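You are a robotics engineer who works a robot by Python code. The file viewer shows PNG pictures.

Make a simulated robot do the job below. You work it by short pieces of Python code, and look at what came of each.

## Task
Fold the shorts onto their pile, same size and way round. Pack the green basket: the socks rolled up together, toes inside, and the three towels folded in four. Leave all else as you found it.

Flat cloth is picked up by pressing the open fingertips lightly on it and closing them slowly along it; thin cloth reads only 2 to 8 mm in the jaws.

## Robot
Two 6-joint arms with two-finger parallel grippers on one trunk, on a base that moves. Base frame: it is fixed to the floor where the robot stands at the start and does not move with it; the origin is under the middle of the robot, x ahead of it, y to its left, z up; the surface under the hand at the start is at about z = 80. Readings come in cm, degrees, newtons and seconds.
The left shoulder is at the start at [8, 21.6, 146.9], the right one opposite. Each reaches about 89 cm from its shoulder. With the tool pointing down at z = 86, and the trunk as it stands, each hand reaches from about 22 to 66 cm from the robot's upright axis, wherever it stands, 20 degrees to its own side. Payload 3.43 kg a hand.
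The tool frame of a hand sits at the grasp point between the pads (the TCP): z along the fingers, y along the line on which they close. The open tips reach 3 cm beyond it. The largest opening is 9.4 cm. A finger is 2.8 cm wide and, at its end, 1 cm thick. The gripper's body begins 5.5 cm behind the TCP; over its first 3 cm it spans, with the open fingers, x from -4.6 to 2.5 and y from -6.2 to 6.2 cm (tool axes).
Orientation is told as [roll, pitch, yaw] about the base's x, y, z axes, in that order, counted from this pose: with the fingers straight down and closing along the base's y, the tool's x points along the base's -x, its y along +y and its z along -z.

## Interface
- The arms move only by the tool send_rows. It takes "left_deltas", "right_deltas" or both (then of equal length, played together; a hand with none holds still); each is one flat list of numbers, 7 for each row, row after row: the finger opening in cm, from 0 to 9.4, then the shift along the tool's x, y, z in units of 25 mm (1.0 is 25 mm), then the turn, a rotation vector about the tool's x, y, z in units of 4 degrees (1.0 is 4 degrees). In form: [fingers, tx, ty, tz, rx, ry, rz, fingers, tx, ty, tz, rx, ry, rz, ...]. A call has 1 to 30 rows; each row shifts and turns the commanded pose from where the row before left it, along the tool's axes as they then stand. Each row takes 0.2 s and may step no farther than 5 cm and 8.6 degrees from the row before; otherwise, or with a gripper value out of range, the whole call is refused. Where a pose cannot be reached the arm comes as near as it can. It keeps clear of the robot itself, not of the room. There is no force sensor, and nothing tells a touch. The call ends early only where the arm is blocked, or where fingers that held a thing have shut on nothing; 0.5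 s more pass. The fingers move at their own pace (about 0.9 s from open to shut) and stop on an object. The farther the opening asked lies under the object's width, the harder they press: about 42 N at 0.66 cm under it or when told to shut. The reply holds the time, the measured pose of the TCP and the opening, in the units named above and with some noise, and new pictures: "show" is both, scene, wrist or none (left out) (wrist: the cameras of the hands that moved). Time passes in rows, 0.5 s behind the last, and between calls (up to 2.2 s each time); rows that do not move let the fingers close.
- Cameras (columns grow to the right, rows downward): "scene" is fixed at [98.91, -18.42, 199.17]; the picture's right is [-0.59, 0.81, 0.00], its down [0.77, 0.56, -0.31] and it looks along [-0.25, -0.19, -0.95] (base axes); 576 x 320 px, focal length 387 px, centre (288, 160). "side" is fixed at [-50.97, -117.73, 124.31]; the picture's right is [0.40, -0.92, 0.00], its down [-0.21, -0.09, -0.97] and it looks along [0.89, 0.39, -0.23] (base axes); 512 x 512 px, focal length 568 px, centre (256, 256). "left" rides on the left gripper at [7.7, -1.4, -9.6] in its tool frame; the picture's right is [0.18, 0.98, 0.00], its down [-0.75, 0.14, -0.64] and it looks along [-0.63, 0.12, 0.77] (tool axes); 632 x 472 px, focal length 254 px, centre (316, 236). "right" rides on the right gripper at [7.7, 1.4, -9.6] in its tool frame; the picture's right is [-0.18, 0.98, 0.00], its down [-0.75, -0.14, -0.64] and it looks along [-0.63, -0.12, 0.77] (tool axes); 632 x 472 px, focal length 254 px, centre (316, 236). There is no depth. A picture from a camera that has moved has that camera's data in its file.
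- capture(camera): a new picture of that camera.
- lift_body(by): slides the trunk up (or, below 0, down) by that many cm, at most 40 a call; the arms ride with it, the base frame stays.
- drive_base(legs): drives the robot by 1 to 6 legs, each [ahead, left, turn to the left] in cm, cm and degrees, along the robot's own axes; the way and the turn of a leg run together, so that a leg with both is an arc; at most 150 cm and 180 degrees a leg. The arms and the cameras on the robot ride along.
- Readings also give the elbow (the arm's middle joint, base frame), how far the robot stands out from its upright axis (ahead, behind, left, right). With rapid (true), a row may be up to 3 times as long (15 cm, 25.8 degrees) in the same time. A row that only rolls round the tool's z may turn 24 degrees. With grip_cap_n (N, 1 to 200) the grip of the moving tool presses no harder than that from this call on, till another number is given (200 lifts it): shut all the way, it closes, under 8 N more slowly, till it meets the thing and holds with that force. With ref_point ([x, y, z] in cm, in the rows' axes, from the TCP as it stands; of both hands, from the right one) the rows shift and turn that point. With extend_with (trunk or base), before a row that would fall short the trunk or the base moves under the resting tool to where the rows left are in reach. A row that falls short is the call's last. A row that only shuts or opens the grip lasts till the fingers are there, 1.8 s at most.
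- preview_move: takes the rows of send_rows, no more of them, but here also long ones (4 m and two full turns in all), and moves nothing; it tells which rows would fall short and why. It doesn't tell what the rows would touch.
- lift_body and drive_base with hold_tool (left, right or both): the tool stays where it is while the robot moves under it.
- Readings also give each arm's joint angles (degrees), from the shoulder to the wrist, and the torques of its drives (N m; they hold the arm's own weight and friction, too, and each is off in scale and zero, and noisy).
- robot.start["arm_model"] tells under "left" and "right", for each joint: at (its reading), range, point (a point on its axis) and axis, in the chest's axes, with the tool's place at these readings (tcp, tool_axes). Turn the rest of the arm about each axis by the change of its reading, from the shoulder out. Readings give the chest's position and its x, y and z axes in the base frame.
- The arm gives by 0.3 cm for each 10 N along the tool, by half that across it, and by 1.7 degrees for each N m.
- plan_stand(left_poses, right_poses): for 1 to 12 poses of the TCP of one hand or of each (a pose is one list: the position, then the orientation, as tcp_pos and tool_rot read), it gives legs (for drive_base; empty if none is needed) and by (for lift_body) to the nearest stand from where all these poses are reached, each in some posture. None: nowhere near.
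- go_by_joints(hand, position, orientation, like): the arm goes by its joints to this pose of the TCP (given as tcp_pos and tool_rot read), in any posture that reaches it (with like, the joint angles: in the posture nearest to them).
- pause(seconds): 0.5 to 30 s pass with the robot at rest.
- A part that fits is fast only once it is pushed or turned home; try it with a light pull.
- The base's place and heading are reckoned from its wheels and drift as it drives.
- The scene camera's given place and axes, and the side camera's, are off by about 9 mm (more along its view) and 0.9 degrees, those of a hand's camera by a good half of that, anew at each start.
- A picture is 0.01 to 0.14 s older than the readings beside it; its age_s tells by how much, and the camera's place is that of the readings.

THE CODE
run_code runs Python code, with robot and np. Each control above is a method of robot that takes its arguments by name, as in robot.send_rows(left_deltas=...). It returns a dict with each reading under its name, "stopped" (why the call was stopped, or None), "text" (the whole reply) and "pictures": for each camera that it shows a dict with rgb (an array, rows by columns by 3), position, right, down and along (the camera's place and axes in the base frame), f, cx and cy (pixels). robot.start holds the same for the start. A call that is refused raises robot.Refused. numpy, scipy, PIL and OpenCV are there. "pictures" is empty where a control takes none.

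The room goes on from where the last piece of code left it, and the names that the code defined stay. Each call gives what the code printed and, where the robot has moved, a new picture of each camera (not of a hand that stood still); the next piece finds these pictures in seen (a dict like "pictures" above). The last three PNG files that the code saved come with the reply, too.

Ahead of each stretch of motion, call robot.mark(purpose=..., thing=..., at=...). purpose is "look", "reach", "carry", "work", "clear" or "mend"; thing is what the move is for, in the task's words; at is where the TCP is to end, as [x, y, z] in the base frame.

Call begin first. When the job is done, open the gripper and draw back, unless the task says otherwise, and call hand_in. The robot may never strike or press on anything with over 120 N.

Request:
begin()

```text
The code runs in /workdir/runs/start0.
t: 0.0
left_tcp_pos: [51.32, 12.35, 101.82]
left_tool_rot: [0.0, -0.1, 0.0]
left_opening: 9.4
left_joint angles: [-12.0, 16.1, 0.0, 97.4, -0.1, -113.4, 12.0]
left_joint torques: [-0.64, 15.01, -0.99, 7.16, 0.03, -0.08, 0.13]
left_elbow: [21.3, 18.7, 113.1]
right_tcp_pos: [51.0, -34.18, 92.81]
right_tool_rot: [0.0, -0.1, 0.1]
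right_opening: 9.4
right_joint angles: [16.4, 14.7, 0.0, 82.9, 0.0, -97.6, -16.4]
right_joint torques: [0.25, 10.0, -0.19, 5.53, 0.0, -0.07, -0.01]
right_elbow: [20.3, -25.2, 112.8]
trunk travel left (down, up): [-80.0, 4.0]
robot x, y, heading: [0.07, -0.13, 0.0]
stands out: [56.0, 33.0, 30.0, 40.0]
chest position: [0.03, -0.01, 146.86]
chest axes: [[1.0, 0.0, -0.0002], [0.0, 1.0, 0.0], [0.0002, 0.0, 1.0]]
at 0 s; pictures: scene, right, left, side
```

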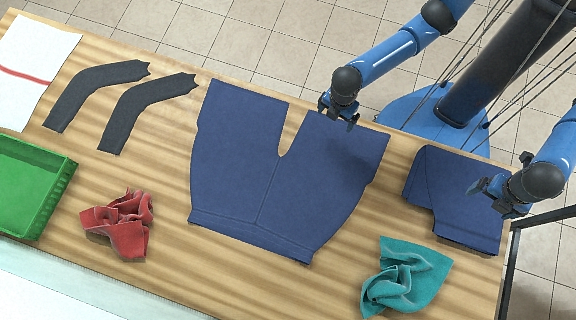

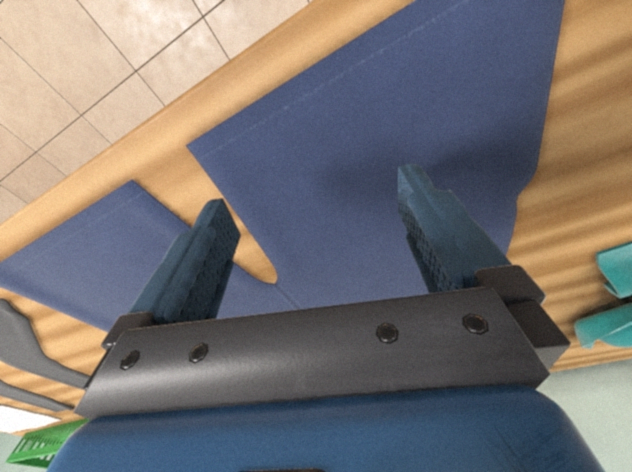

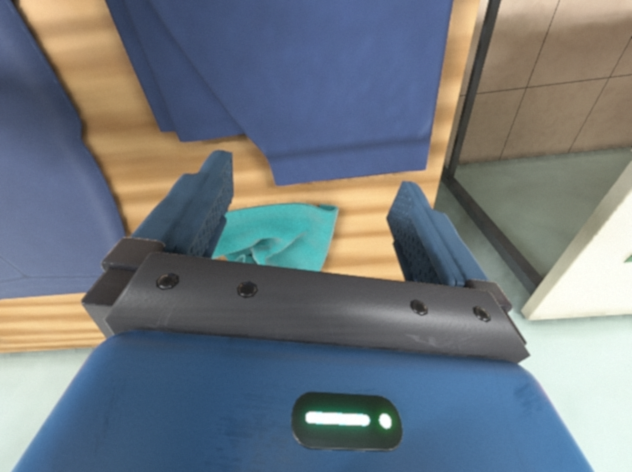

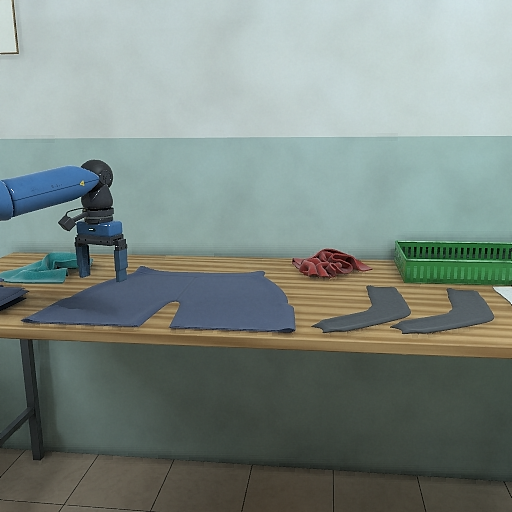

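```python
import numpy as np, cv2
from PIL import Image
print(robot.start.keys())
print(robot.start['arm_model'])
P=robot.start['pictures']
for k,v in P.items():
    print(k,{a:(b if a!='rgb' else b.shape) for a,b in v.items()})
def up(img,s,fn,box=None):
    if box is not None:
        img=img[box[1]:box[3],box[0]:box[2]]
    Image.fromarray(cv2.resize(img,None,fx=s,fy=s,interpolation=cv2.INTER_CUBIC)).save(fn)
up(P['scene']['rgb'],3,'s.png')
up(P['side']['rgb'],3,'sd.png',(0,150,512,400))
print(robot.start['text'])
```

```text
dict_keys(['stopped', 'text', 't', 'left_tcp_pos', 'left_tool_rot', 'left_opening', 'left_joint angles', 'left_joint torques', 'left_elbow', 'right_tcp_pos', 'right_tool_rot', 'right_opening', 'right_joint angles', 'right_joint torques', 'right_elbow', 'trunk travel left (down, up)', 'robot x, y, heading', 'stands out', 'chest position', 'chest axes', 'pictures', 'arm_model'])
{'left': {'at': [-12.03, 16.12, 0.0, 97.38, -0.06, -113.35, 12.01], 'range': [[-107.0, 107.0], [-66.0, 124.0], [0.0, 0.0], [2.0, 147.0], [-164.0, 164.0], [-115.0, 115.0], [-172.0, 172.0]], 'point': [[7.96, 21.57, 10.21], [7.97, 21.57, 0.02], [10.92, 20.94, -10.42], [21.29, 18.73, -33.77], [31.85, 16.48, -33.11], [51.22, 12.35, -24.49], [51.24, 12.35, -31.49]], 'axis': [[-0.0002, 0.0, 1.0], [-0.2085, -0.978, 0.0], [0.0, 0.0, 0.0], [-0.2085, -0.978, 0.0], [-0.8968, 0.1912, -0.3989], [-0.2081, -0.9781, -0.0009], [-0.0029, -0.0003, 1.0]], 'slides': [False, False, False, False, False, False, False], 'tcp': [51.28, 12.36, -44.99], 'tool_axes': [[-1.0, 0.0, -0.0029], [0.0, 1.0, 0.0003], [0.0029, 0.0003, -1.0]]}, 'right': {'at': [16.38, 14.75, 0.0, 82.92, 0.05, -97.61, -16.44], 'range': [[-107.0, 107.0], [-66.0, 124.0], [0.0, 0.0], [2.0, 147.0], [-164.0, 164.0], [-115.0, 115.0], [-172.0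, 172.0]], 'point': [[7.96, -21.56, 10.21], [7.97, -21.56, 0.02], [10.62, -22.34, -10.49], [20.26, -25.17, -34.08], [30.4, -28.15, -36.39], [50.93, -34.19, -33.5], [50.94, -34.18, -40.5]], 'axis': [[0.0002, 0.0, -1.0], [-0.282, -0.9594, 0.0], [0.0, 0.0, 0.0], [-0.282, -0.9594, 0.0], [0.9508, -0.2795, 0.1336], [-0.2819, -0.9594, -0.0009], [0.0014, 0.0005, -1.0]], 'slides': [False, False, False, False, False, False, False], 'tcp': [50.96, -34.18, -54.0], 'tool_axes': [[-1.0, -0.0011, -0.0014], [-0.0011, 1.0, 0.0005], [0.0014, 0.0005, -1.0]]}}
scene {'position': array([ 98.91, -18.42, 199.17]), 'right': array([-0.5922,  0.8058,  0.    ]), 'down': array([ 0.7654,  0.5626, -0.3125]), 'along': array([-0.2518, -0.1851, -0.9499]), 'f': 387.1, 'cx': 288.0, 'cy': 160.0, 'age_s': 0.102, 'rgb': (320, 576, 3)}
right {'position': array([ 43.3 , -32.74, 102.41]), 'right': array([1.840e-01, 9.829e-01, 5.000e-04]), 'down': array([ 0.7526, -0.1413,  0.6432]), 'along': array([ 0.6324, -0.1179, -0.7657]), 'f': 253.8, 'cx': 316.0, 'cy': 236.0, 'age_s': 0.117, 'rgb': (472, 632, 3)}
left {'position': array([ 43.67,  10.78, 111.44]), 'right': array([-1.833e-01,  9.830e-01, -5.000e-04]), 'down': array([0.7515, 0.1405, 0.6446]), 'along': array([ 0.6337,  0.1177, -0.7645]), 'f': 253.8, 'cx': 316.0, 'cy': 236.0, 'age_s': 0.111, 'rgb': (472, 632, 3)}
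side {'position': array([ -50.97, -117.73,  124.31]), 'right': array([ 0.4017, -0.9158,  0.    ]), 'down': array([-0.2091, -0.0917, -0.9736]), 'along': array([ 0.8916,  0.391 , -0.2283]), 'f': 568.0, 'cx': 256.0, 'cy': 256.0, 'age_s': 0.118, 'rgb': (512, 512, 3)}
t: 0.0
left_tcp_pos: [51.32, 12.35, 101.82]
left_tool_rot: [0.0, -0.1, 0.0]
left_opening: 9.4
left_joint angles: [-12.0, 16.1, 0.0, 97.4, -0.1, -113.4, 12.0]
left_joint torques: [-0.64, 15.01, -0.99, 7.16, 0.03, -0.08, 0.13]
left_elbow: [21.3, 18.7, 113.1]
right_tcp_pos: [51.0, -34.18, 92.81]
right_tool_rot: [0.0, -0.1, 0.1]
right_opening: 9.4
right_joint angles: [16.4, 14.7, 0.0, 82.9, 0.0, -97.6, -16.4]
right_joint torques: [0.25, 10.0, -0.19, 5.53, 0.0, -0.07, -0.01]
right_elbow: [20.3, -25.2, 112.8]
trunk travel left (down, up): [-80.0, 4.0]
robot x, y, heading: [0.07, -0.13, 0.0]
stands out: [56.0, 33.0, 30.0, 40.0]
chest position: [0.03, -0.01, 146.86]
chest axes: [[1.0, 0.0, -0.0002], [0.0, 1.0, 0.0], [0.0002, 0.0, 1.0]]
at 0 s; pictures: s.png, sd.png
```

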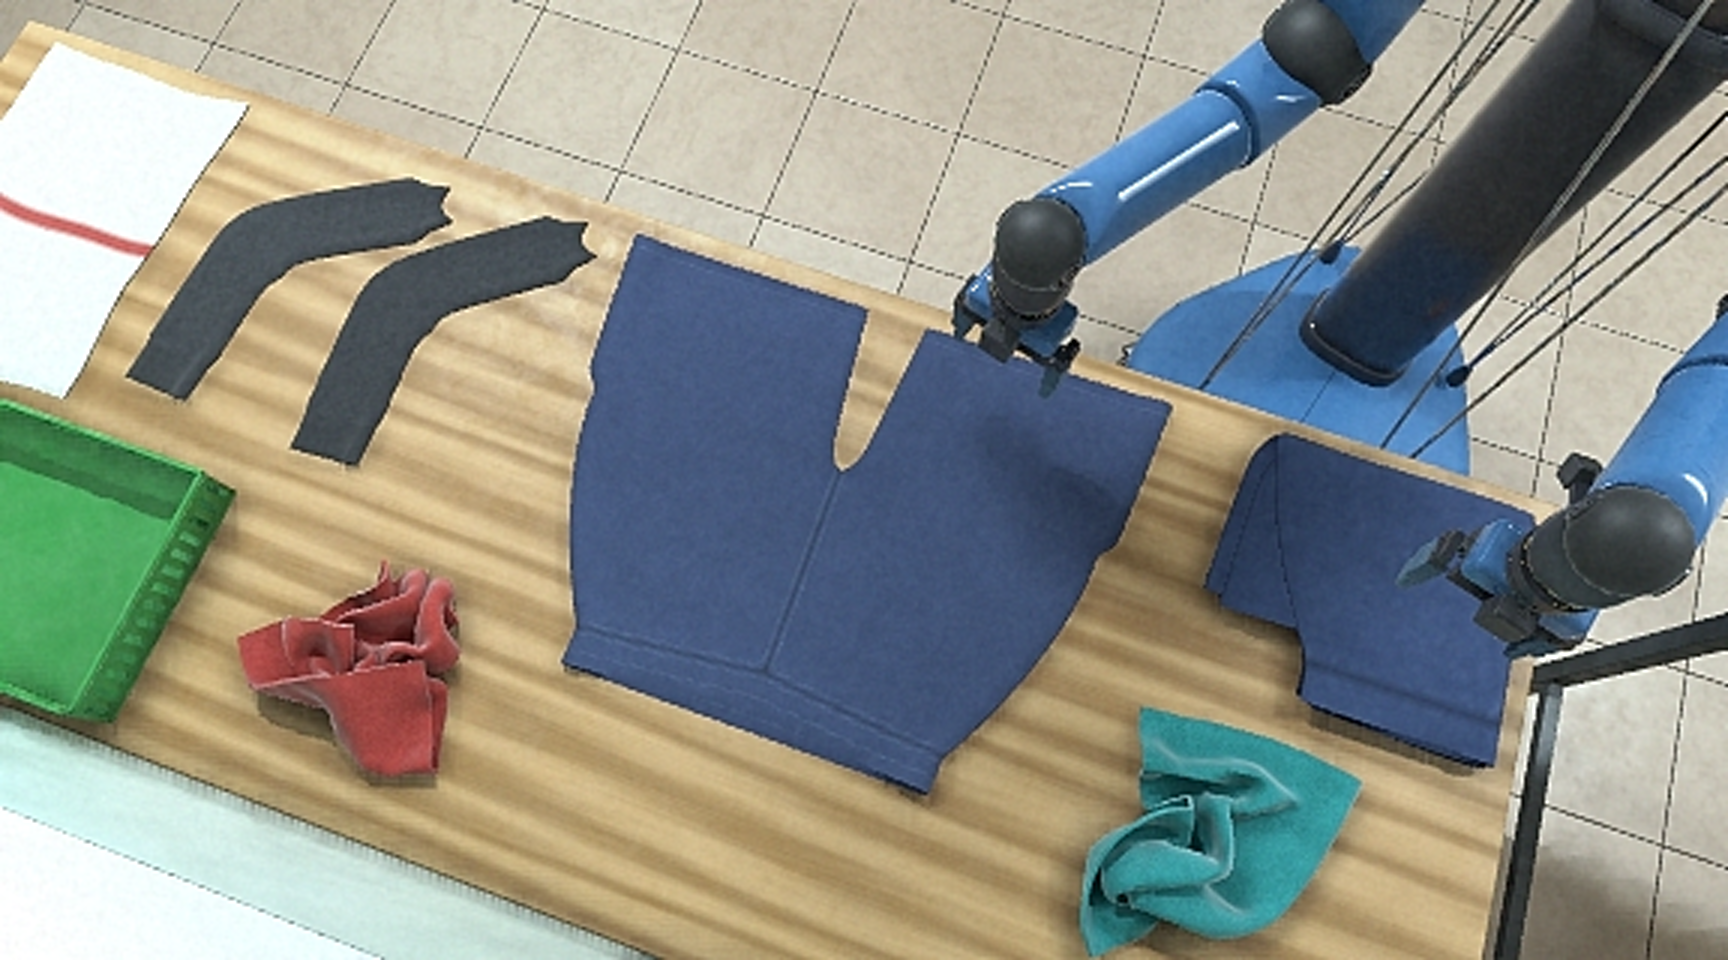

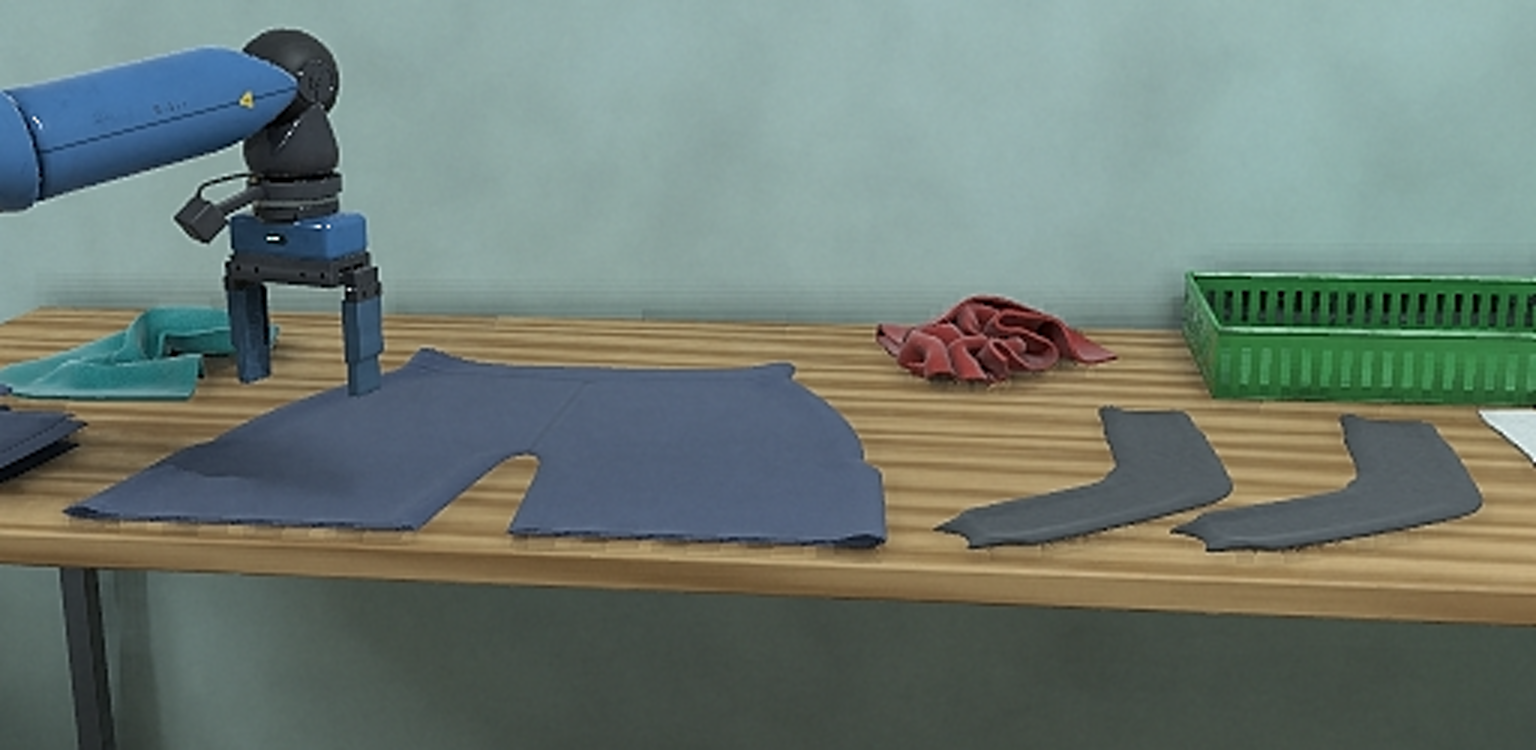

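```python
def ray(c,u,v):
    d=np.array(c['along'])+np.array(c['right'])*(u-c['cx'])/c['f']+np.array(c['down'])*(v-c['cy'])/c['f']
    return d/np.linalg.norm(d)
def px2w(c,u,v,z=80):
    d=ray(c,u,v); p=np.array(c['position']); return p+d*(z-p[2])/d[2]
def w2px(c,p):
    q=np.array(p,float)-np.array(c['position'])
    a=q@np.array(c['along'])
    return np.stack([c['cx']+c['f']*(q@np.array(c['right']))/a, c['cy']+c['f']*(q@np.array(c['down']))/a],-1)
def tri(obs):
    A=np.zeros((3,3));b=np.zeros(3)
    for c,u,v in obs:
        d=ray(c,u,v);M=np.eye(3)-np.outer(d,d);A+=M;b+=M@np.array(c['position'])
    p=np.linalg.solve(A,b)
    return p,[np.round(w2px(c,p)-[u,v],1) for c,u,v in obs]
def top(c,xr,yr,z=80,s=8,fn=None,grid=10,F=None):
    # picture: up = +x, left = +y
    xs=np.arange(xr[1],xr[0],-1/s); ys=np.arange(yr[1],yr[0],-1/s)
    X,Y=np.meshgrid(xs,ys,indexing='ij')
    p=np.stack([X,Y,np.full_like(X,z)],-1)
    if F is not None: p=F(p)
    uv=w2px(c,p).astype(np.float32)
    a=(p-np.array(c['position']))@np.array(c['along'])
    uv[a<0.1]=-100
    im=cv2.remap(np.ascontiguousarray(c['rgb']),uv[...,0],uv[...,1],cv2.INTER_CUBIC)
    if grid:
        ov=im.copy()
        for x in np.arange(np.ceil(xr[0]/grid)*grid,xr[1],grid):
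            r=int(round((xr[1]-x)*s)); cv2.line(ov,(0,r),(im.shape[1],r),(255,255,0),1)
        for y in np.arange(np.ceil(yr[0]/grid)*grid,yr[1],grid):
            r=int(round((yr[1]-y)*s)); cv2.line(ov,(r,0),(r,im.shape[0]),(255,255,0),1)
        im=cv2.addWeighted(im,0.65,ov,0.35,0)
        for x in np.arange(np.ceil(xr[0]/grid)*grid,xr[1],grid):
            r=int(round((xr[1]-x)*s)); cv2.putText(im,'%g'%x,(2,r-2),0,0.45,(255,0,0),1,cv2.LINE_AA)
        for y in np.arange(np.ceil(yr[0]/grid)*grid,yr[1],grid):
            r=int(round((yr[1]-y)*s)); cv2.putText(im,'%g'%y,(r+2,12),0,0.45,(255,0,0),1,cv2.LINE_AA)
    if fn: Image.fromarray(im).save(fn)
    return im
def cap(name,n=1):
    ims=[]
    for i in range(n):
        r=robot.capture(camera=name); c=r['pictures'][name]; ims.append(c['rgb'].astype(np.float32))
    c=dict(c); c['rgb']=np.clip(np.mean(ims,0)+0.5,0,255).astype(np.uint8)
    return c
S0=cap('scene',6); D0=cap('side',6); L0=cap('left',4); R0=cap('right',4)
top(S0,(-20,130),(-150,50),s=8,fn='t1.png')
top(L0,(20,100),(-50,50),s=12,fn='t2.png')
top(R0,(0,100),(-110,10),s=10,fn='t3.png')
```

```text
at 0 s; pictures: t1.png, t2.png, t3.png
```

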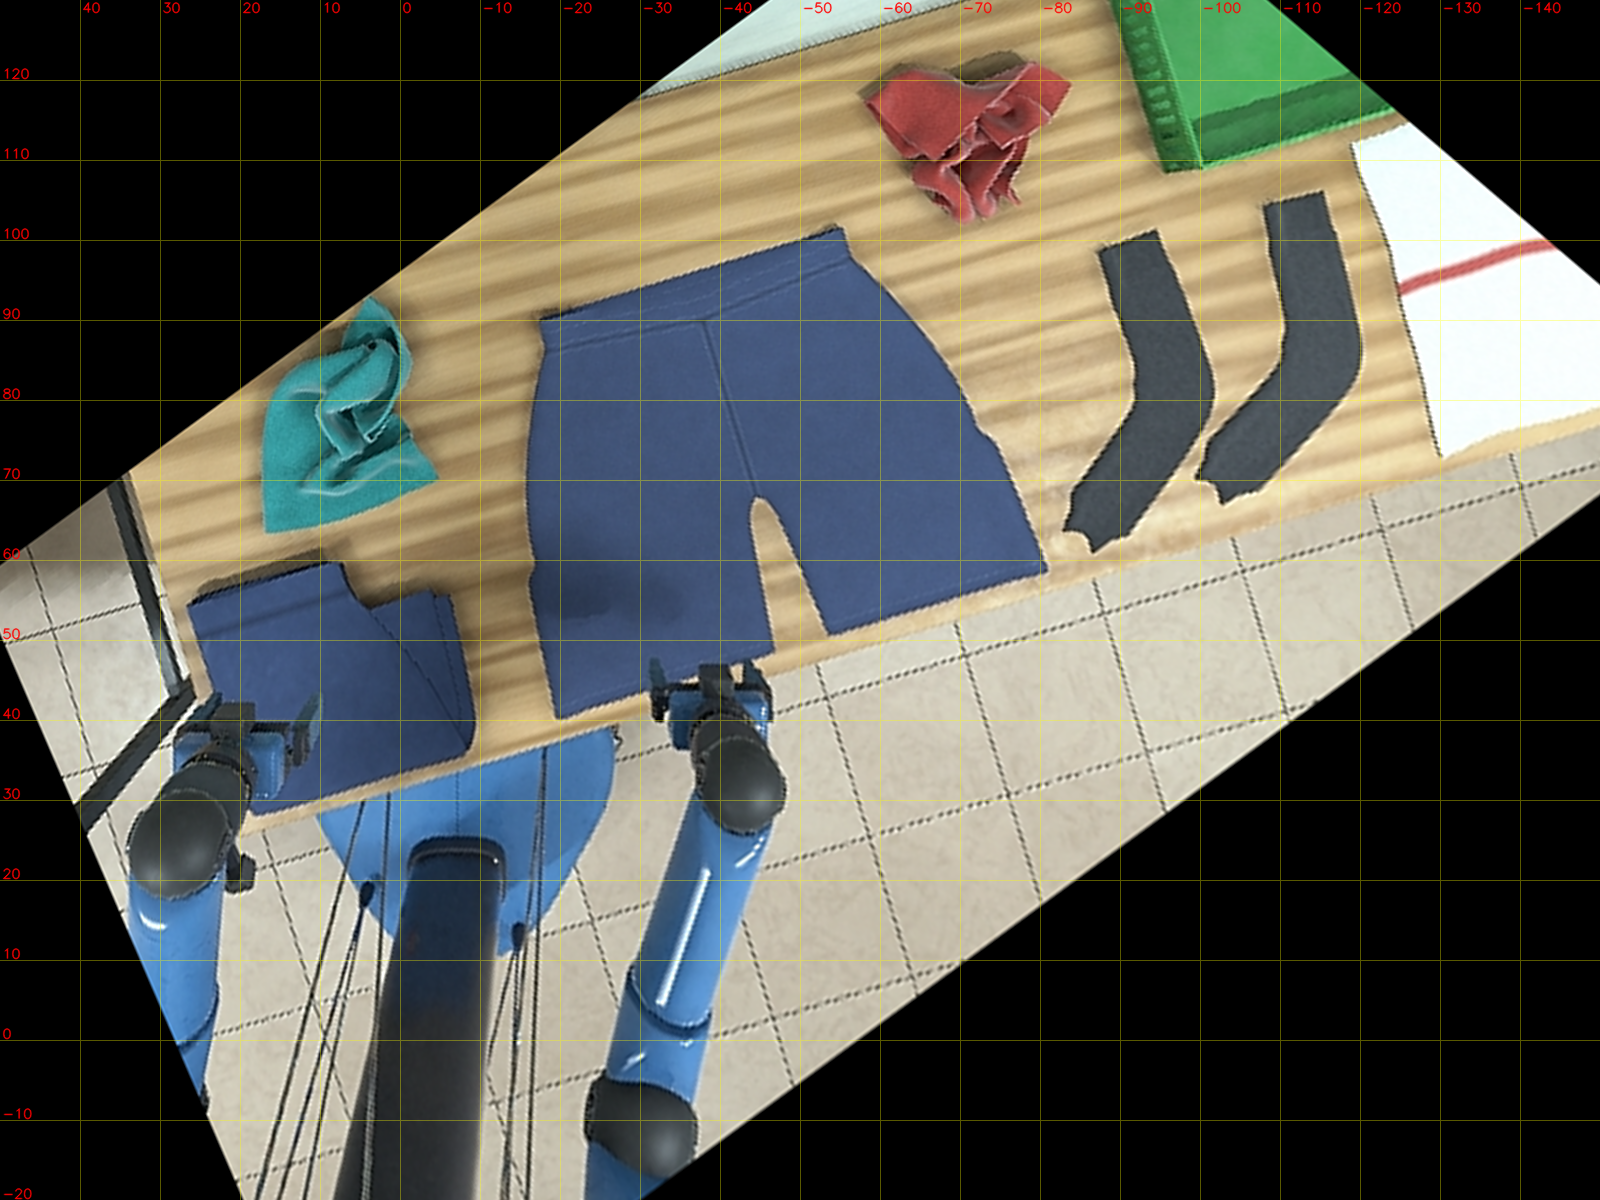

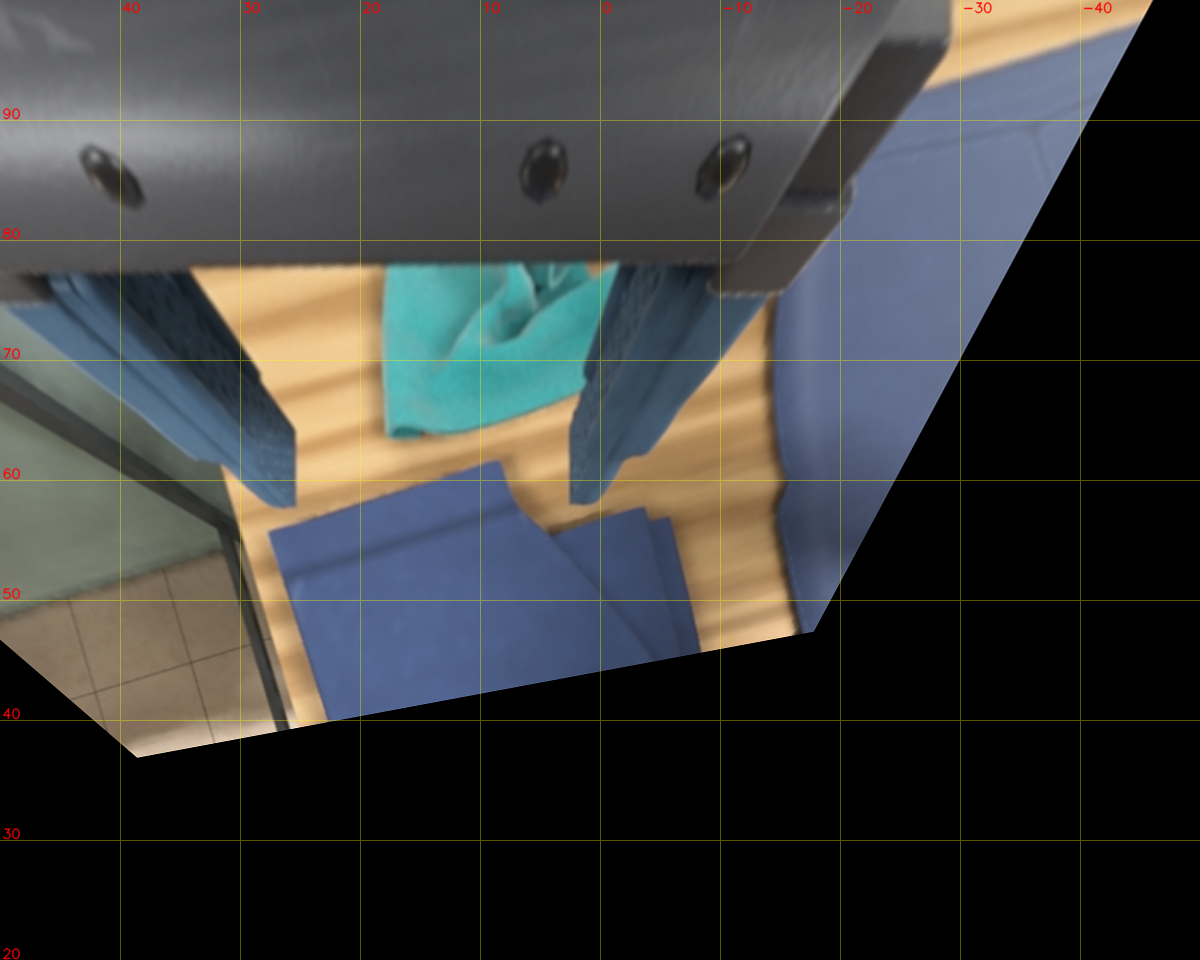

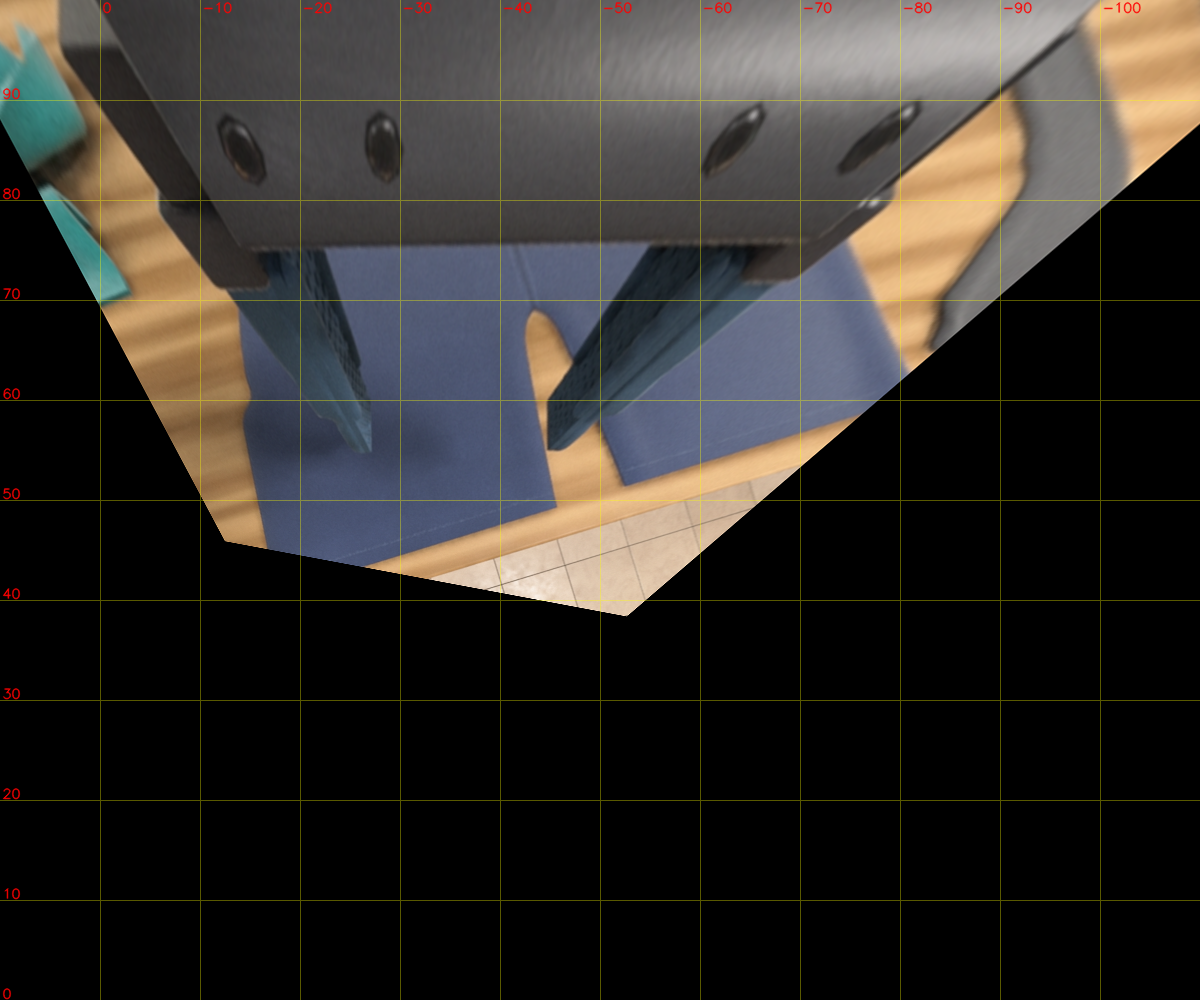

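```python
TH=np.radians(17.2)
RT=np.array([[np.cos(TH),-np.sin(TH),0],[np.sin(TH),np.cos(TH),0],[0,0,1]])
def T2W(p): return np.asarray(p,float)@RT.T
def W2T(p): return np.asarray(p,float)@RT
top(S0,(15,115),(-175,25),s=8,fn='t1.png',F=T2W)
up(S0['rgb'],7,'a.png',(340,100,576,320))
up(D0['rgb'],2,'b.png')
```

```text
at 0 s; pictures: t1.png, a.png, b.png
```

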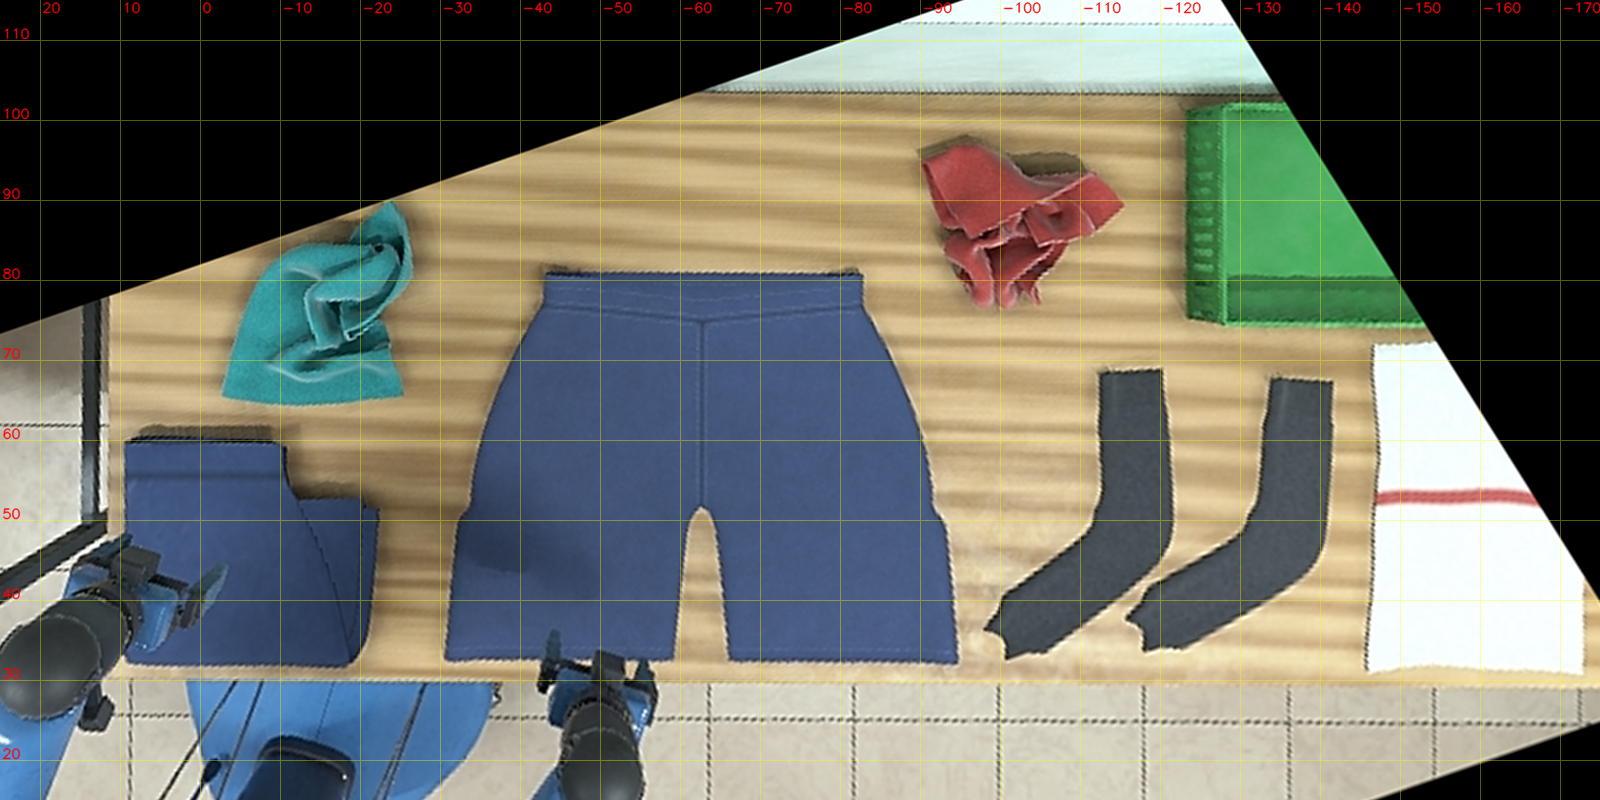

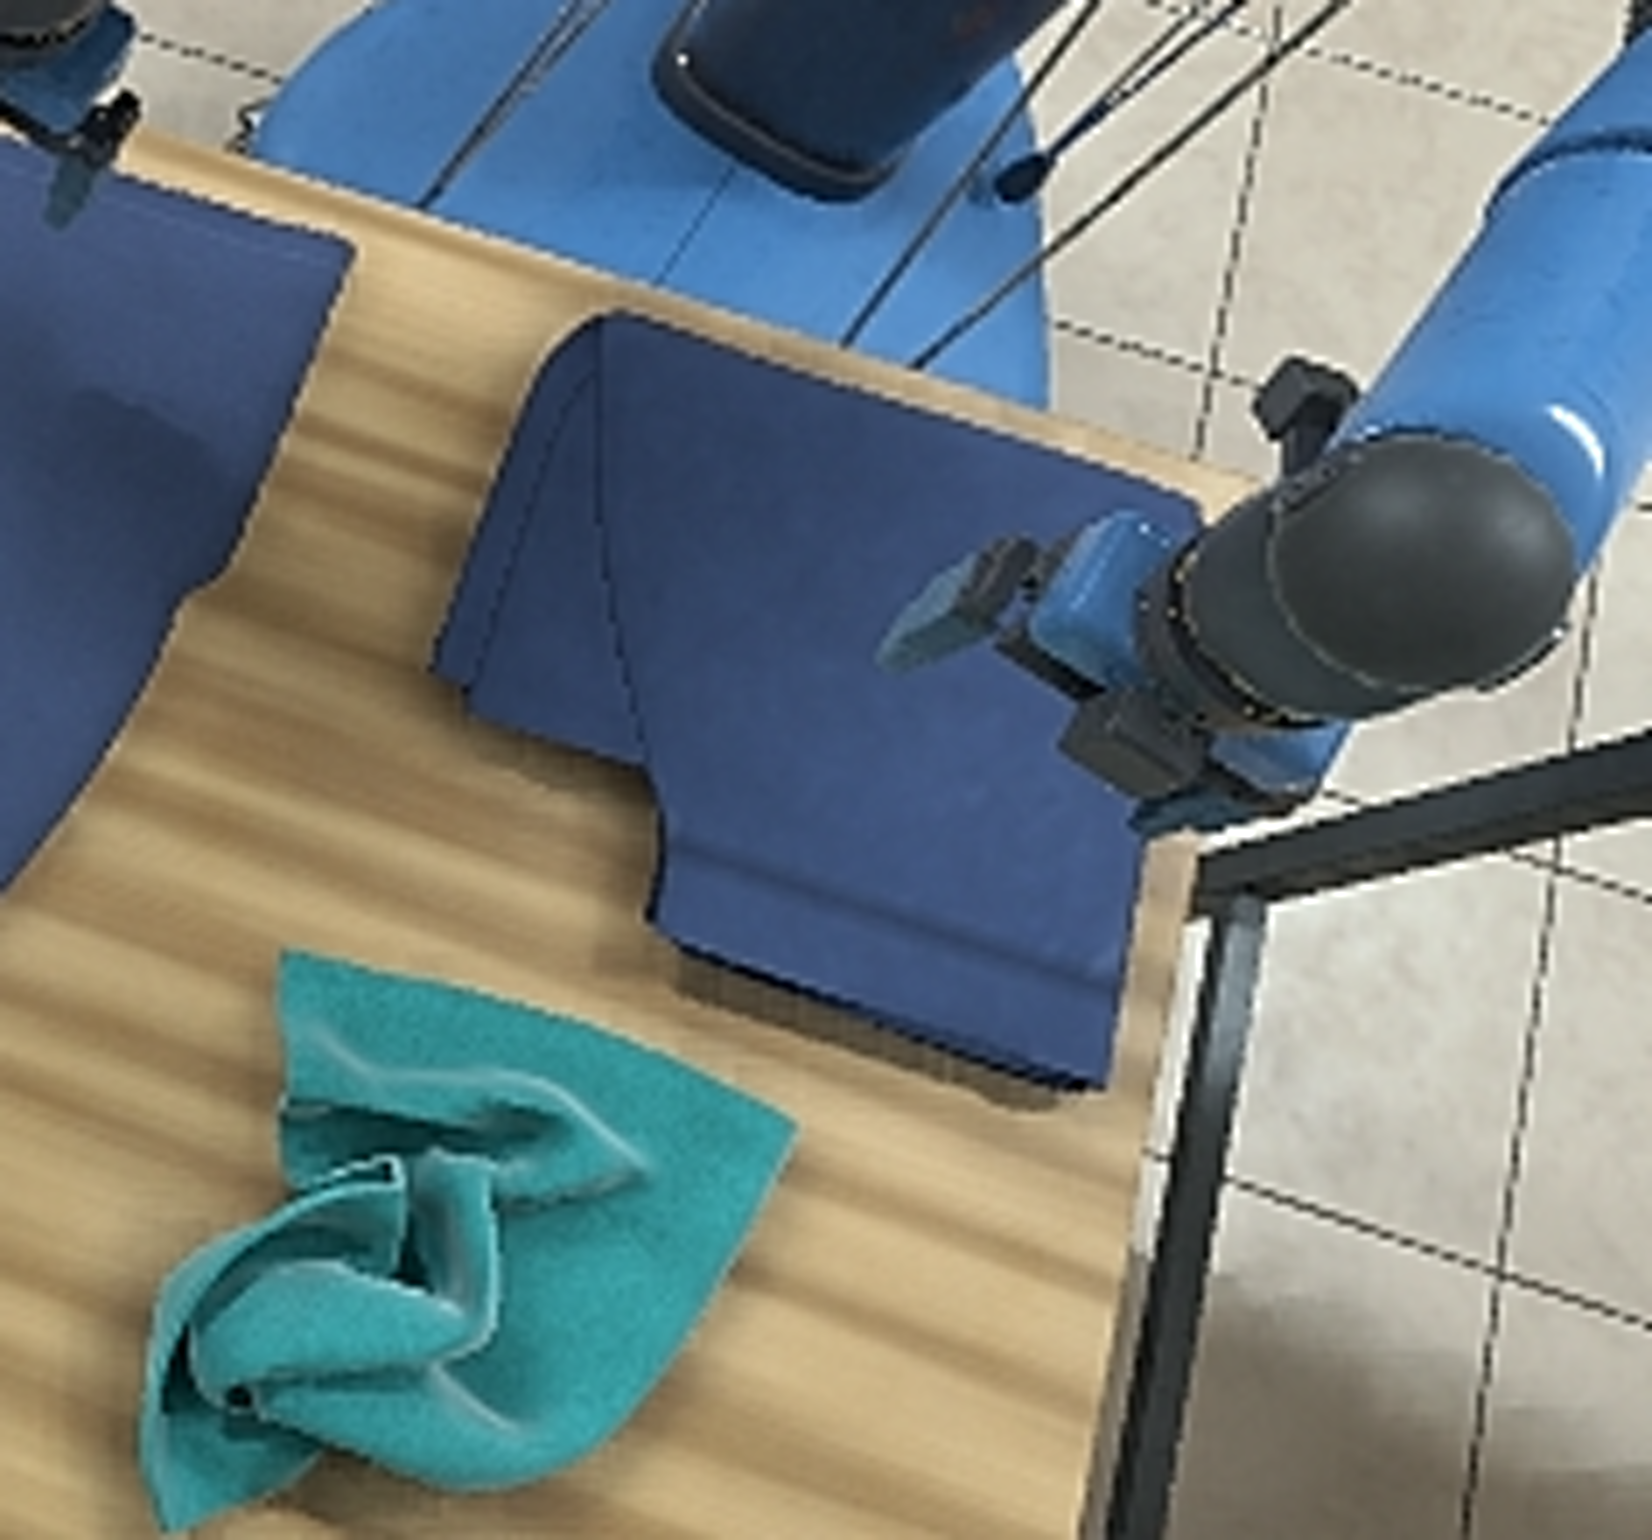

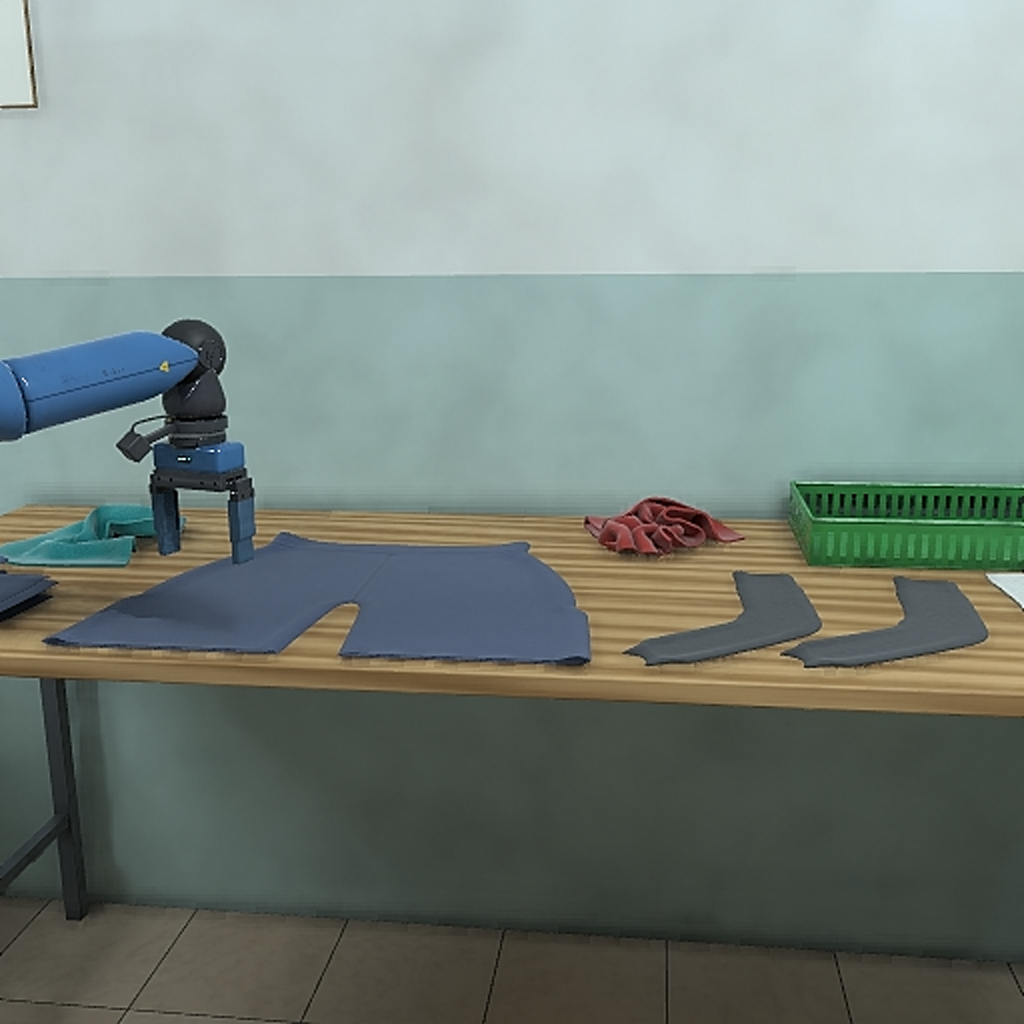

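```python
def plane(c,a,b):
    n=np.cross(ray(c,*a),ray(c,*b)); n/=np.linalg.norm(n); return n,n@np.array(c['position'])
n1,d1=plane(S0,(517,232),(503,320)); n2,d2=plane(L0,(495,0),(452,170))
for u in (30,60,90):
    p=np.linalg.solve(np.array([n1,n2,RT[:,0]]),[d1,d2,u]); print('rail',W2T(p).round(1))
print('far leg floor',W2T(px2w(D0,39,458,0)))
for z in (0,20,40,60,80): print(z,'post scene',W2T(px2w(S0,514,227,z)).round(1),W2T(px2w(S0,575,208,z)).round(1),'post left',W2T(px2w(L0,447,175,z)).round(1),W2T(px2w(L0,540,285,z)).round(1))
for z in (10,20,30,40): print(z,'col',px2w(S0,434,112,z).round(1),px2w(S0,462,128,z).round(1),'stay',px2w(S0,486,125,z).round(1),px2w(S0,442,85,z).round(1),'base edge',px2w(S0,376,120,z).round(1),px2w(S0,490,150,z).round(1))
up(L0['rgb'],2.5,'a.png'); up(R0['rgb'],2.5,'b.png'); up(S0['rgb'],8,'c.png',(0,0,210,280))
```

```text
rail [30.  24.5 59.3]
rail [60.  40.1 28.9]
rail [90.  55.6 -1.4]
far leg floor [99.00284705  6.52745318  0.        ]
0 post scene [23.4 53.   0. ] [ 3.1 81.4 -0. ] post left [107.6  53.    0. ] [199.5 133.9   0. ]
20 post scene [30.  42.9 20. ] [11.7 68.6 20. ] post left [96.3 43.  20. ] [171.8 109.4  20. ]
40 post scene [36.5 32.9 40. ] [20.3 55.7 40. ] post left [85.1 33.  40. ] [144.   84.9  40. ]
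60 post scene [43.1 22.9 60. ] [29.  42.8 60. ] post left [73.8 23.  60. ] [116.3  60.4  60. ]
80 post scene [49.7 12.9 80. ] [37.6 29.9 80. ] post left [62.6 13.1 80. ] [88.5 35.9 80. ]
10 col [-19.4  -8.2  10. ] [-20.1   8.3  10. ] stay [-29.1  17.7  10. ] [-36.3 -12.8  10. ] base edge [  2.9 -30.8  10. ] [-17.7  25.9  10. ]
20 col [-13.2  -8.8  20. ] [-13.8   6.9  20. ] stay [-22.4  15.8  20. ] [-29.2 -13.1  20. ] base edge [  8.  -30.1  20. ] [-11.5  23.6  20. ]
30 col [-6.9 -9.3 30. ] [-7.5  5.5 30. ] stay [-15.6  13.9  30. ] [-22.  -13.4  30. ] base edge [ 13.1 -29.5  30. ] [-5.4 21.2 30. ]
40 col [-0.7 -9.9 40. ] [-1.2  4.1 40. ] stay [-8.8 12.  40. ] [-14.9 -13.7  40. ] base edge [ 18.2 -28.8  40. ] [ 0.8 18.9 40. ]
at 0 s; pictures: a.png, b.png
```

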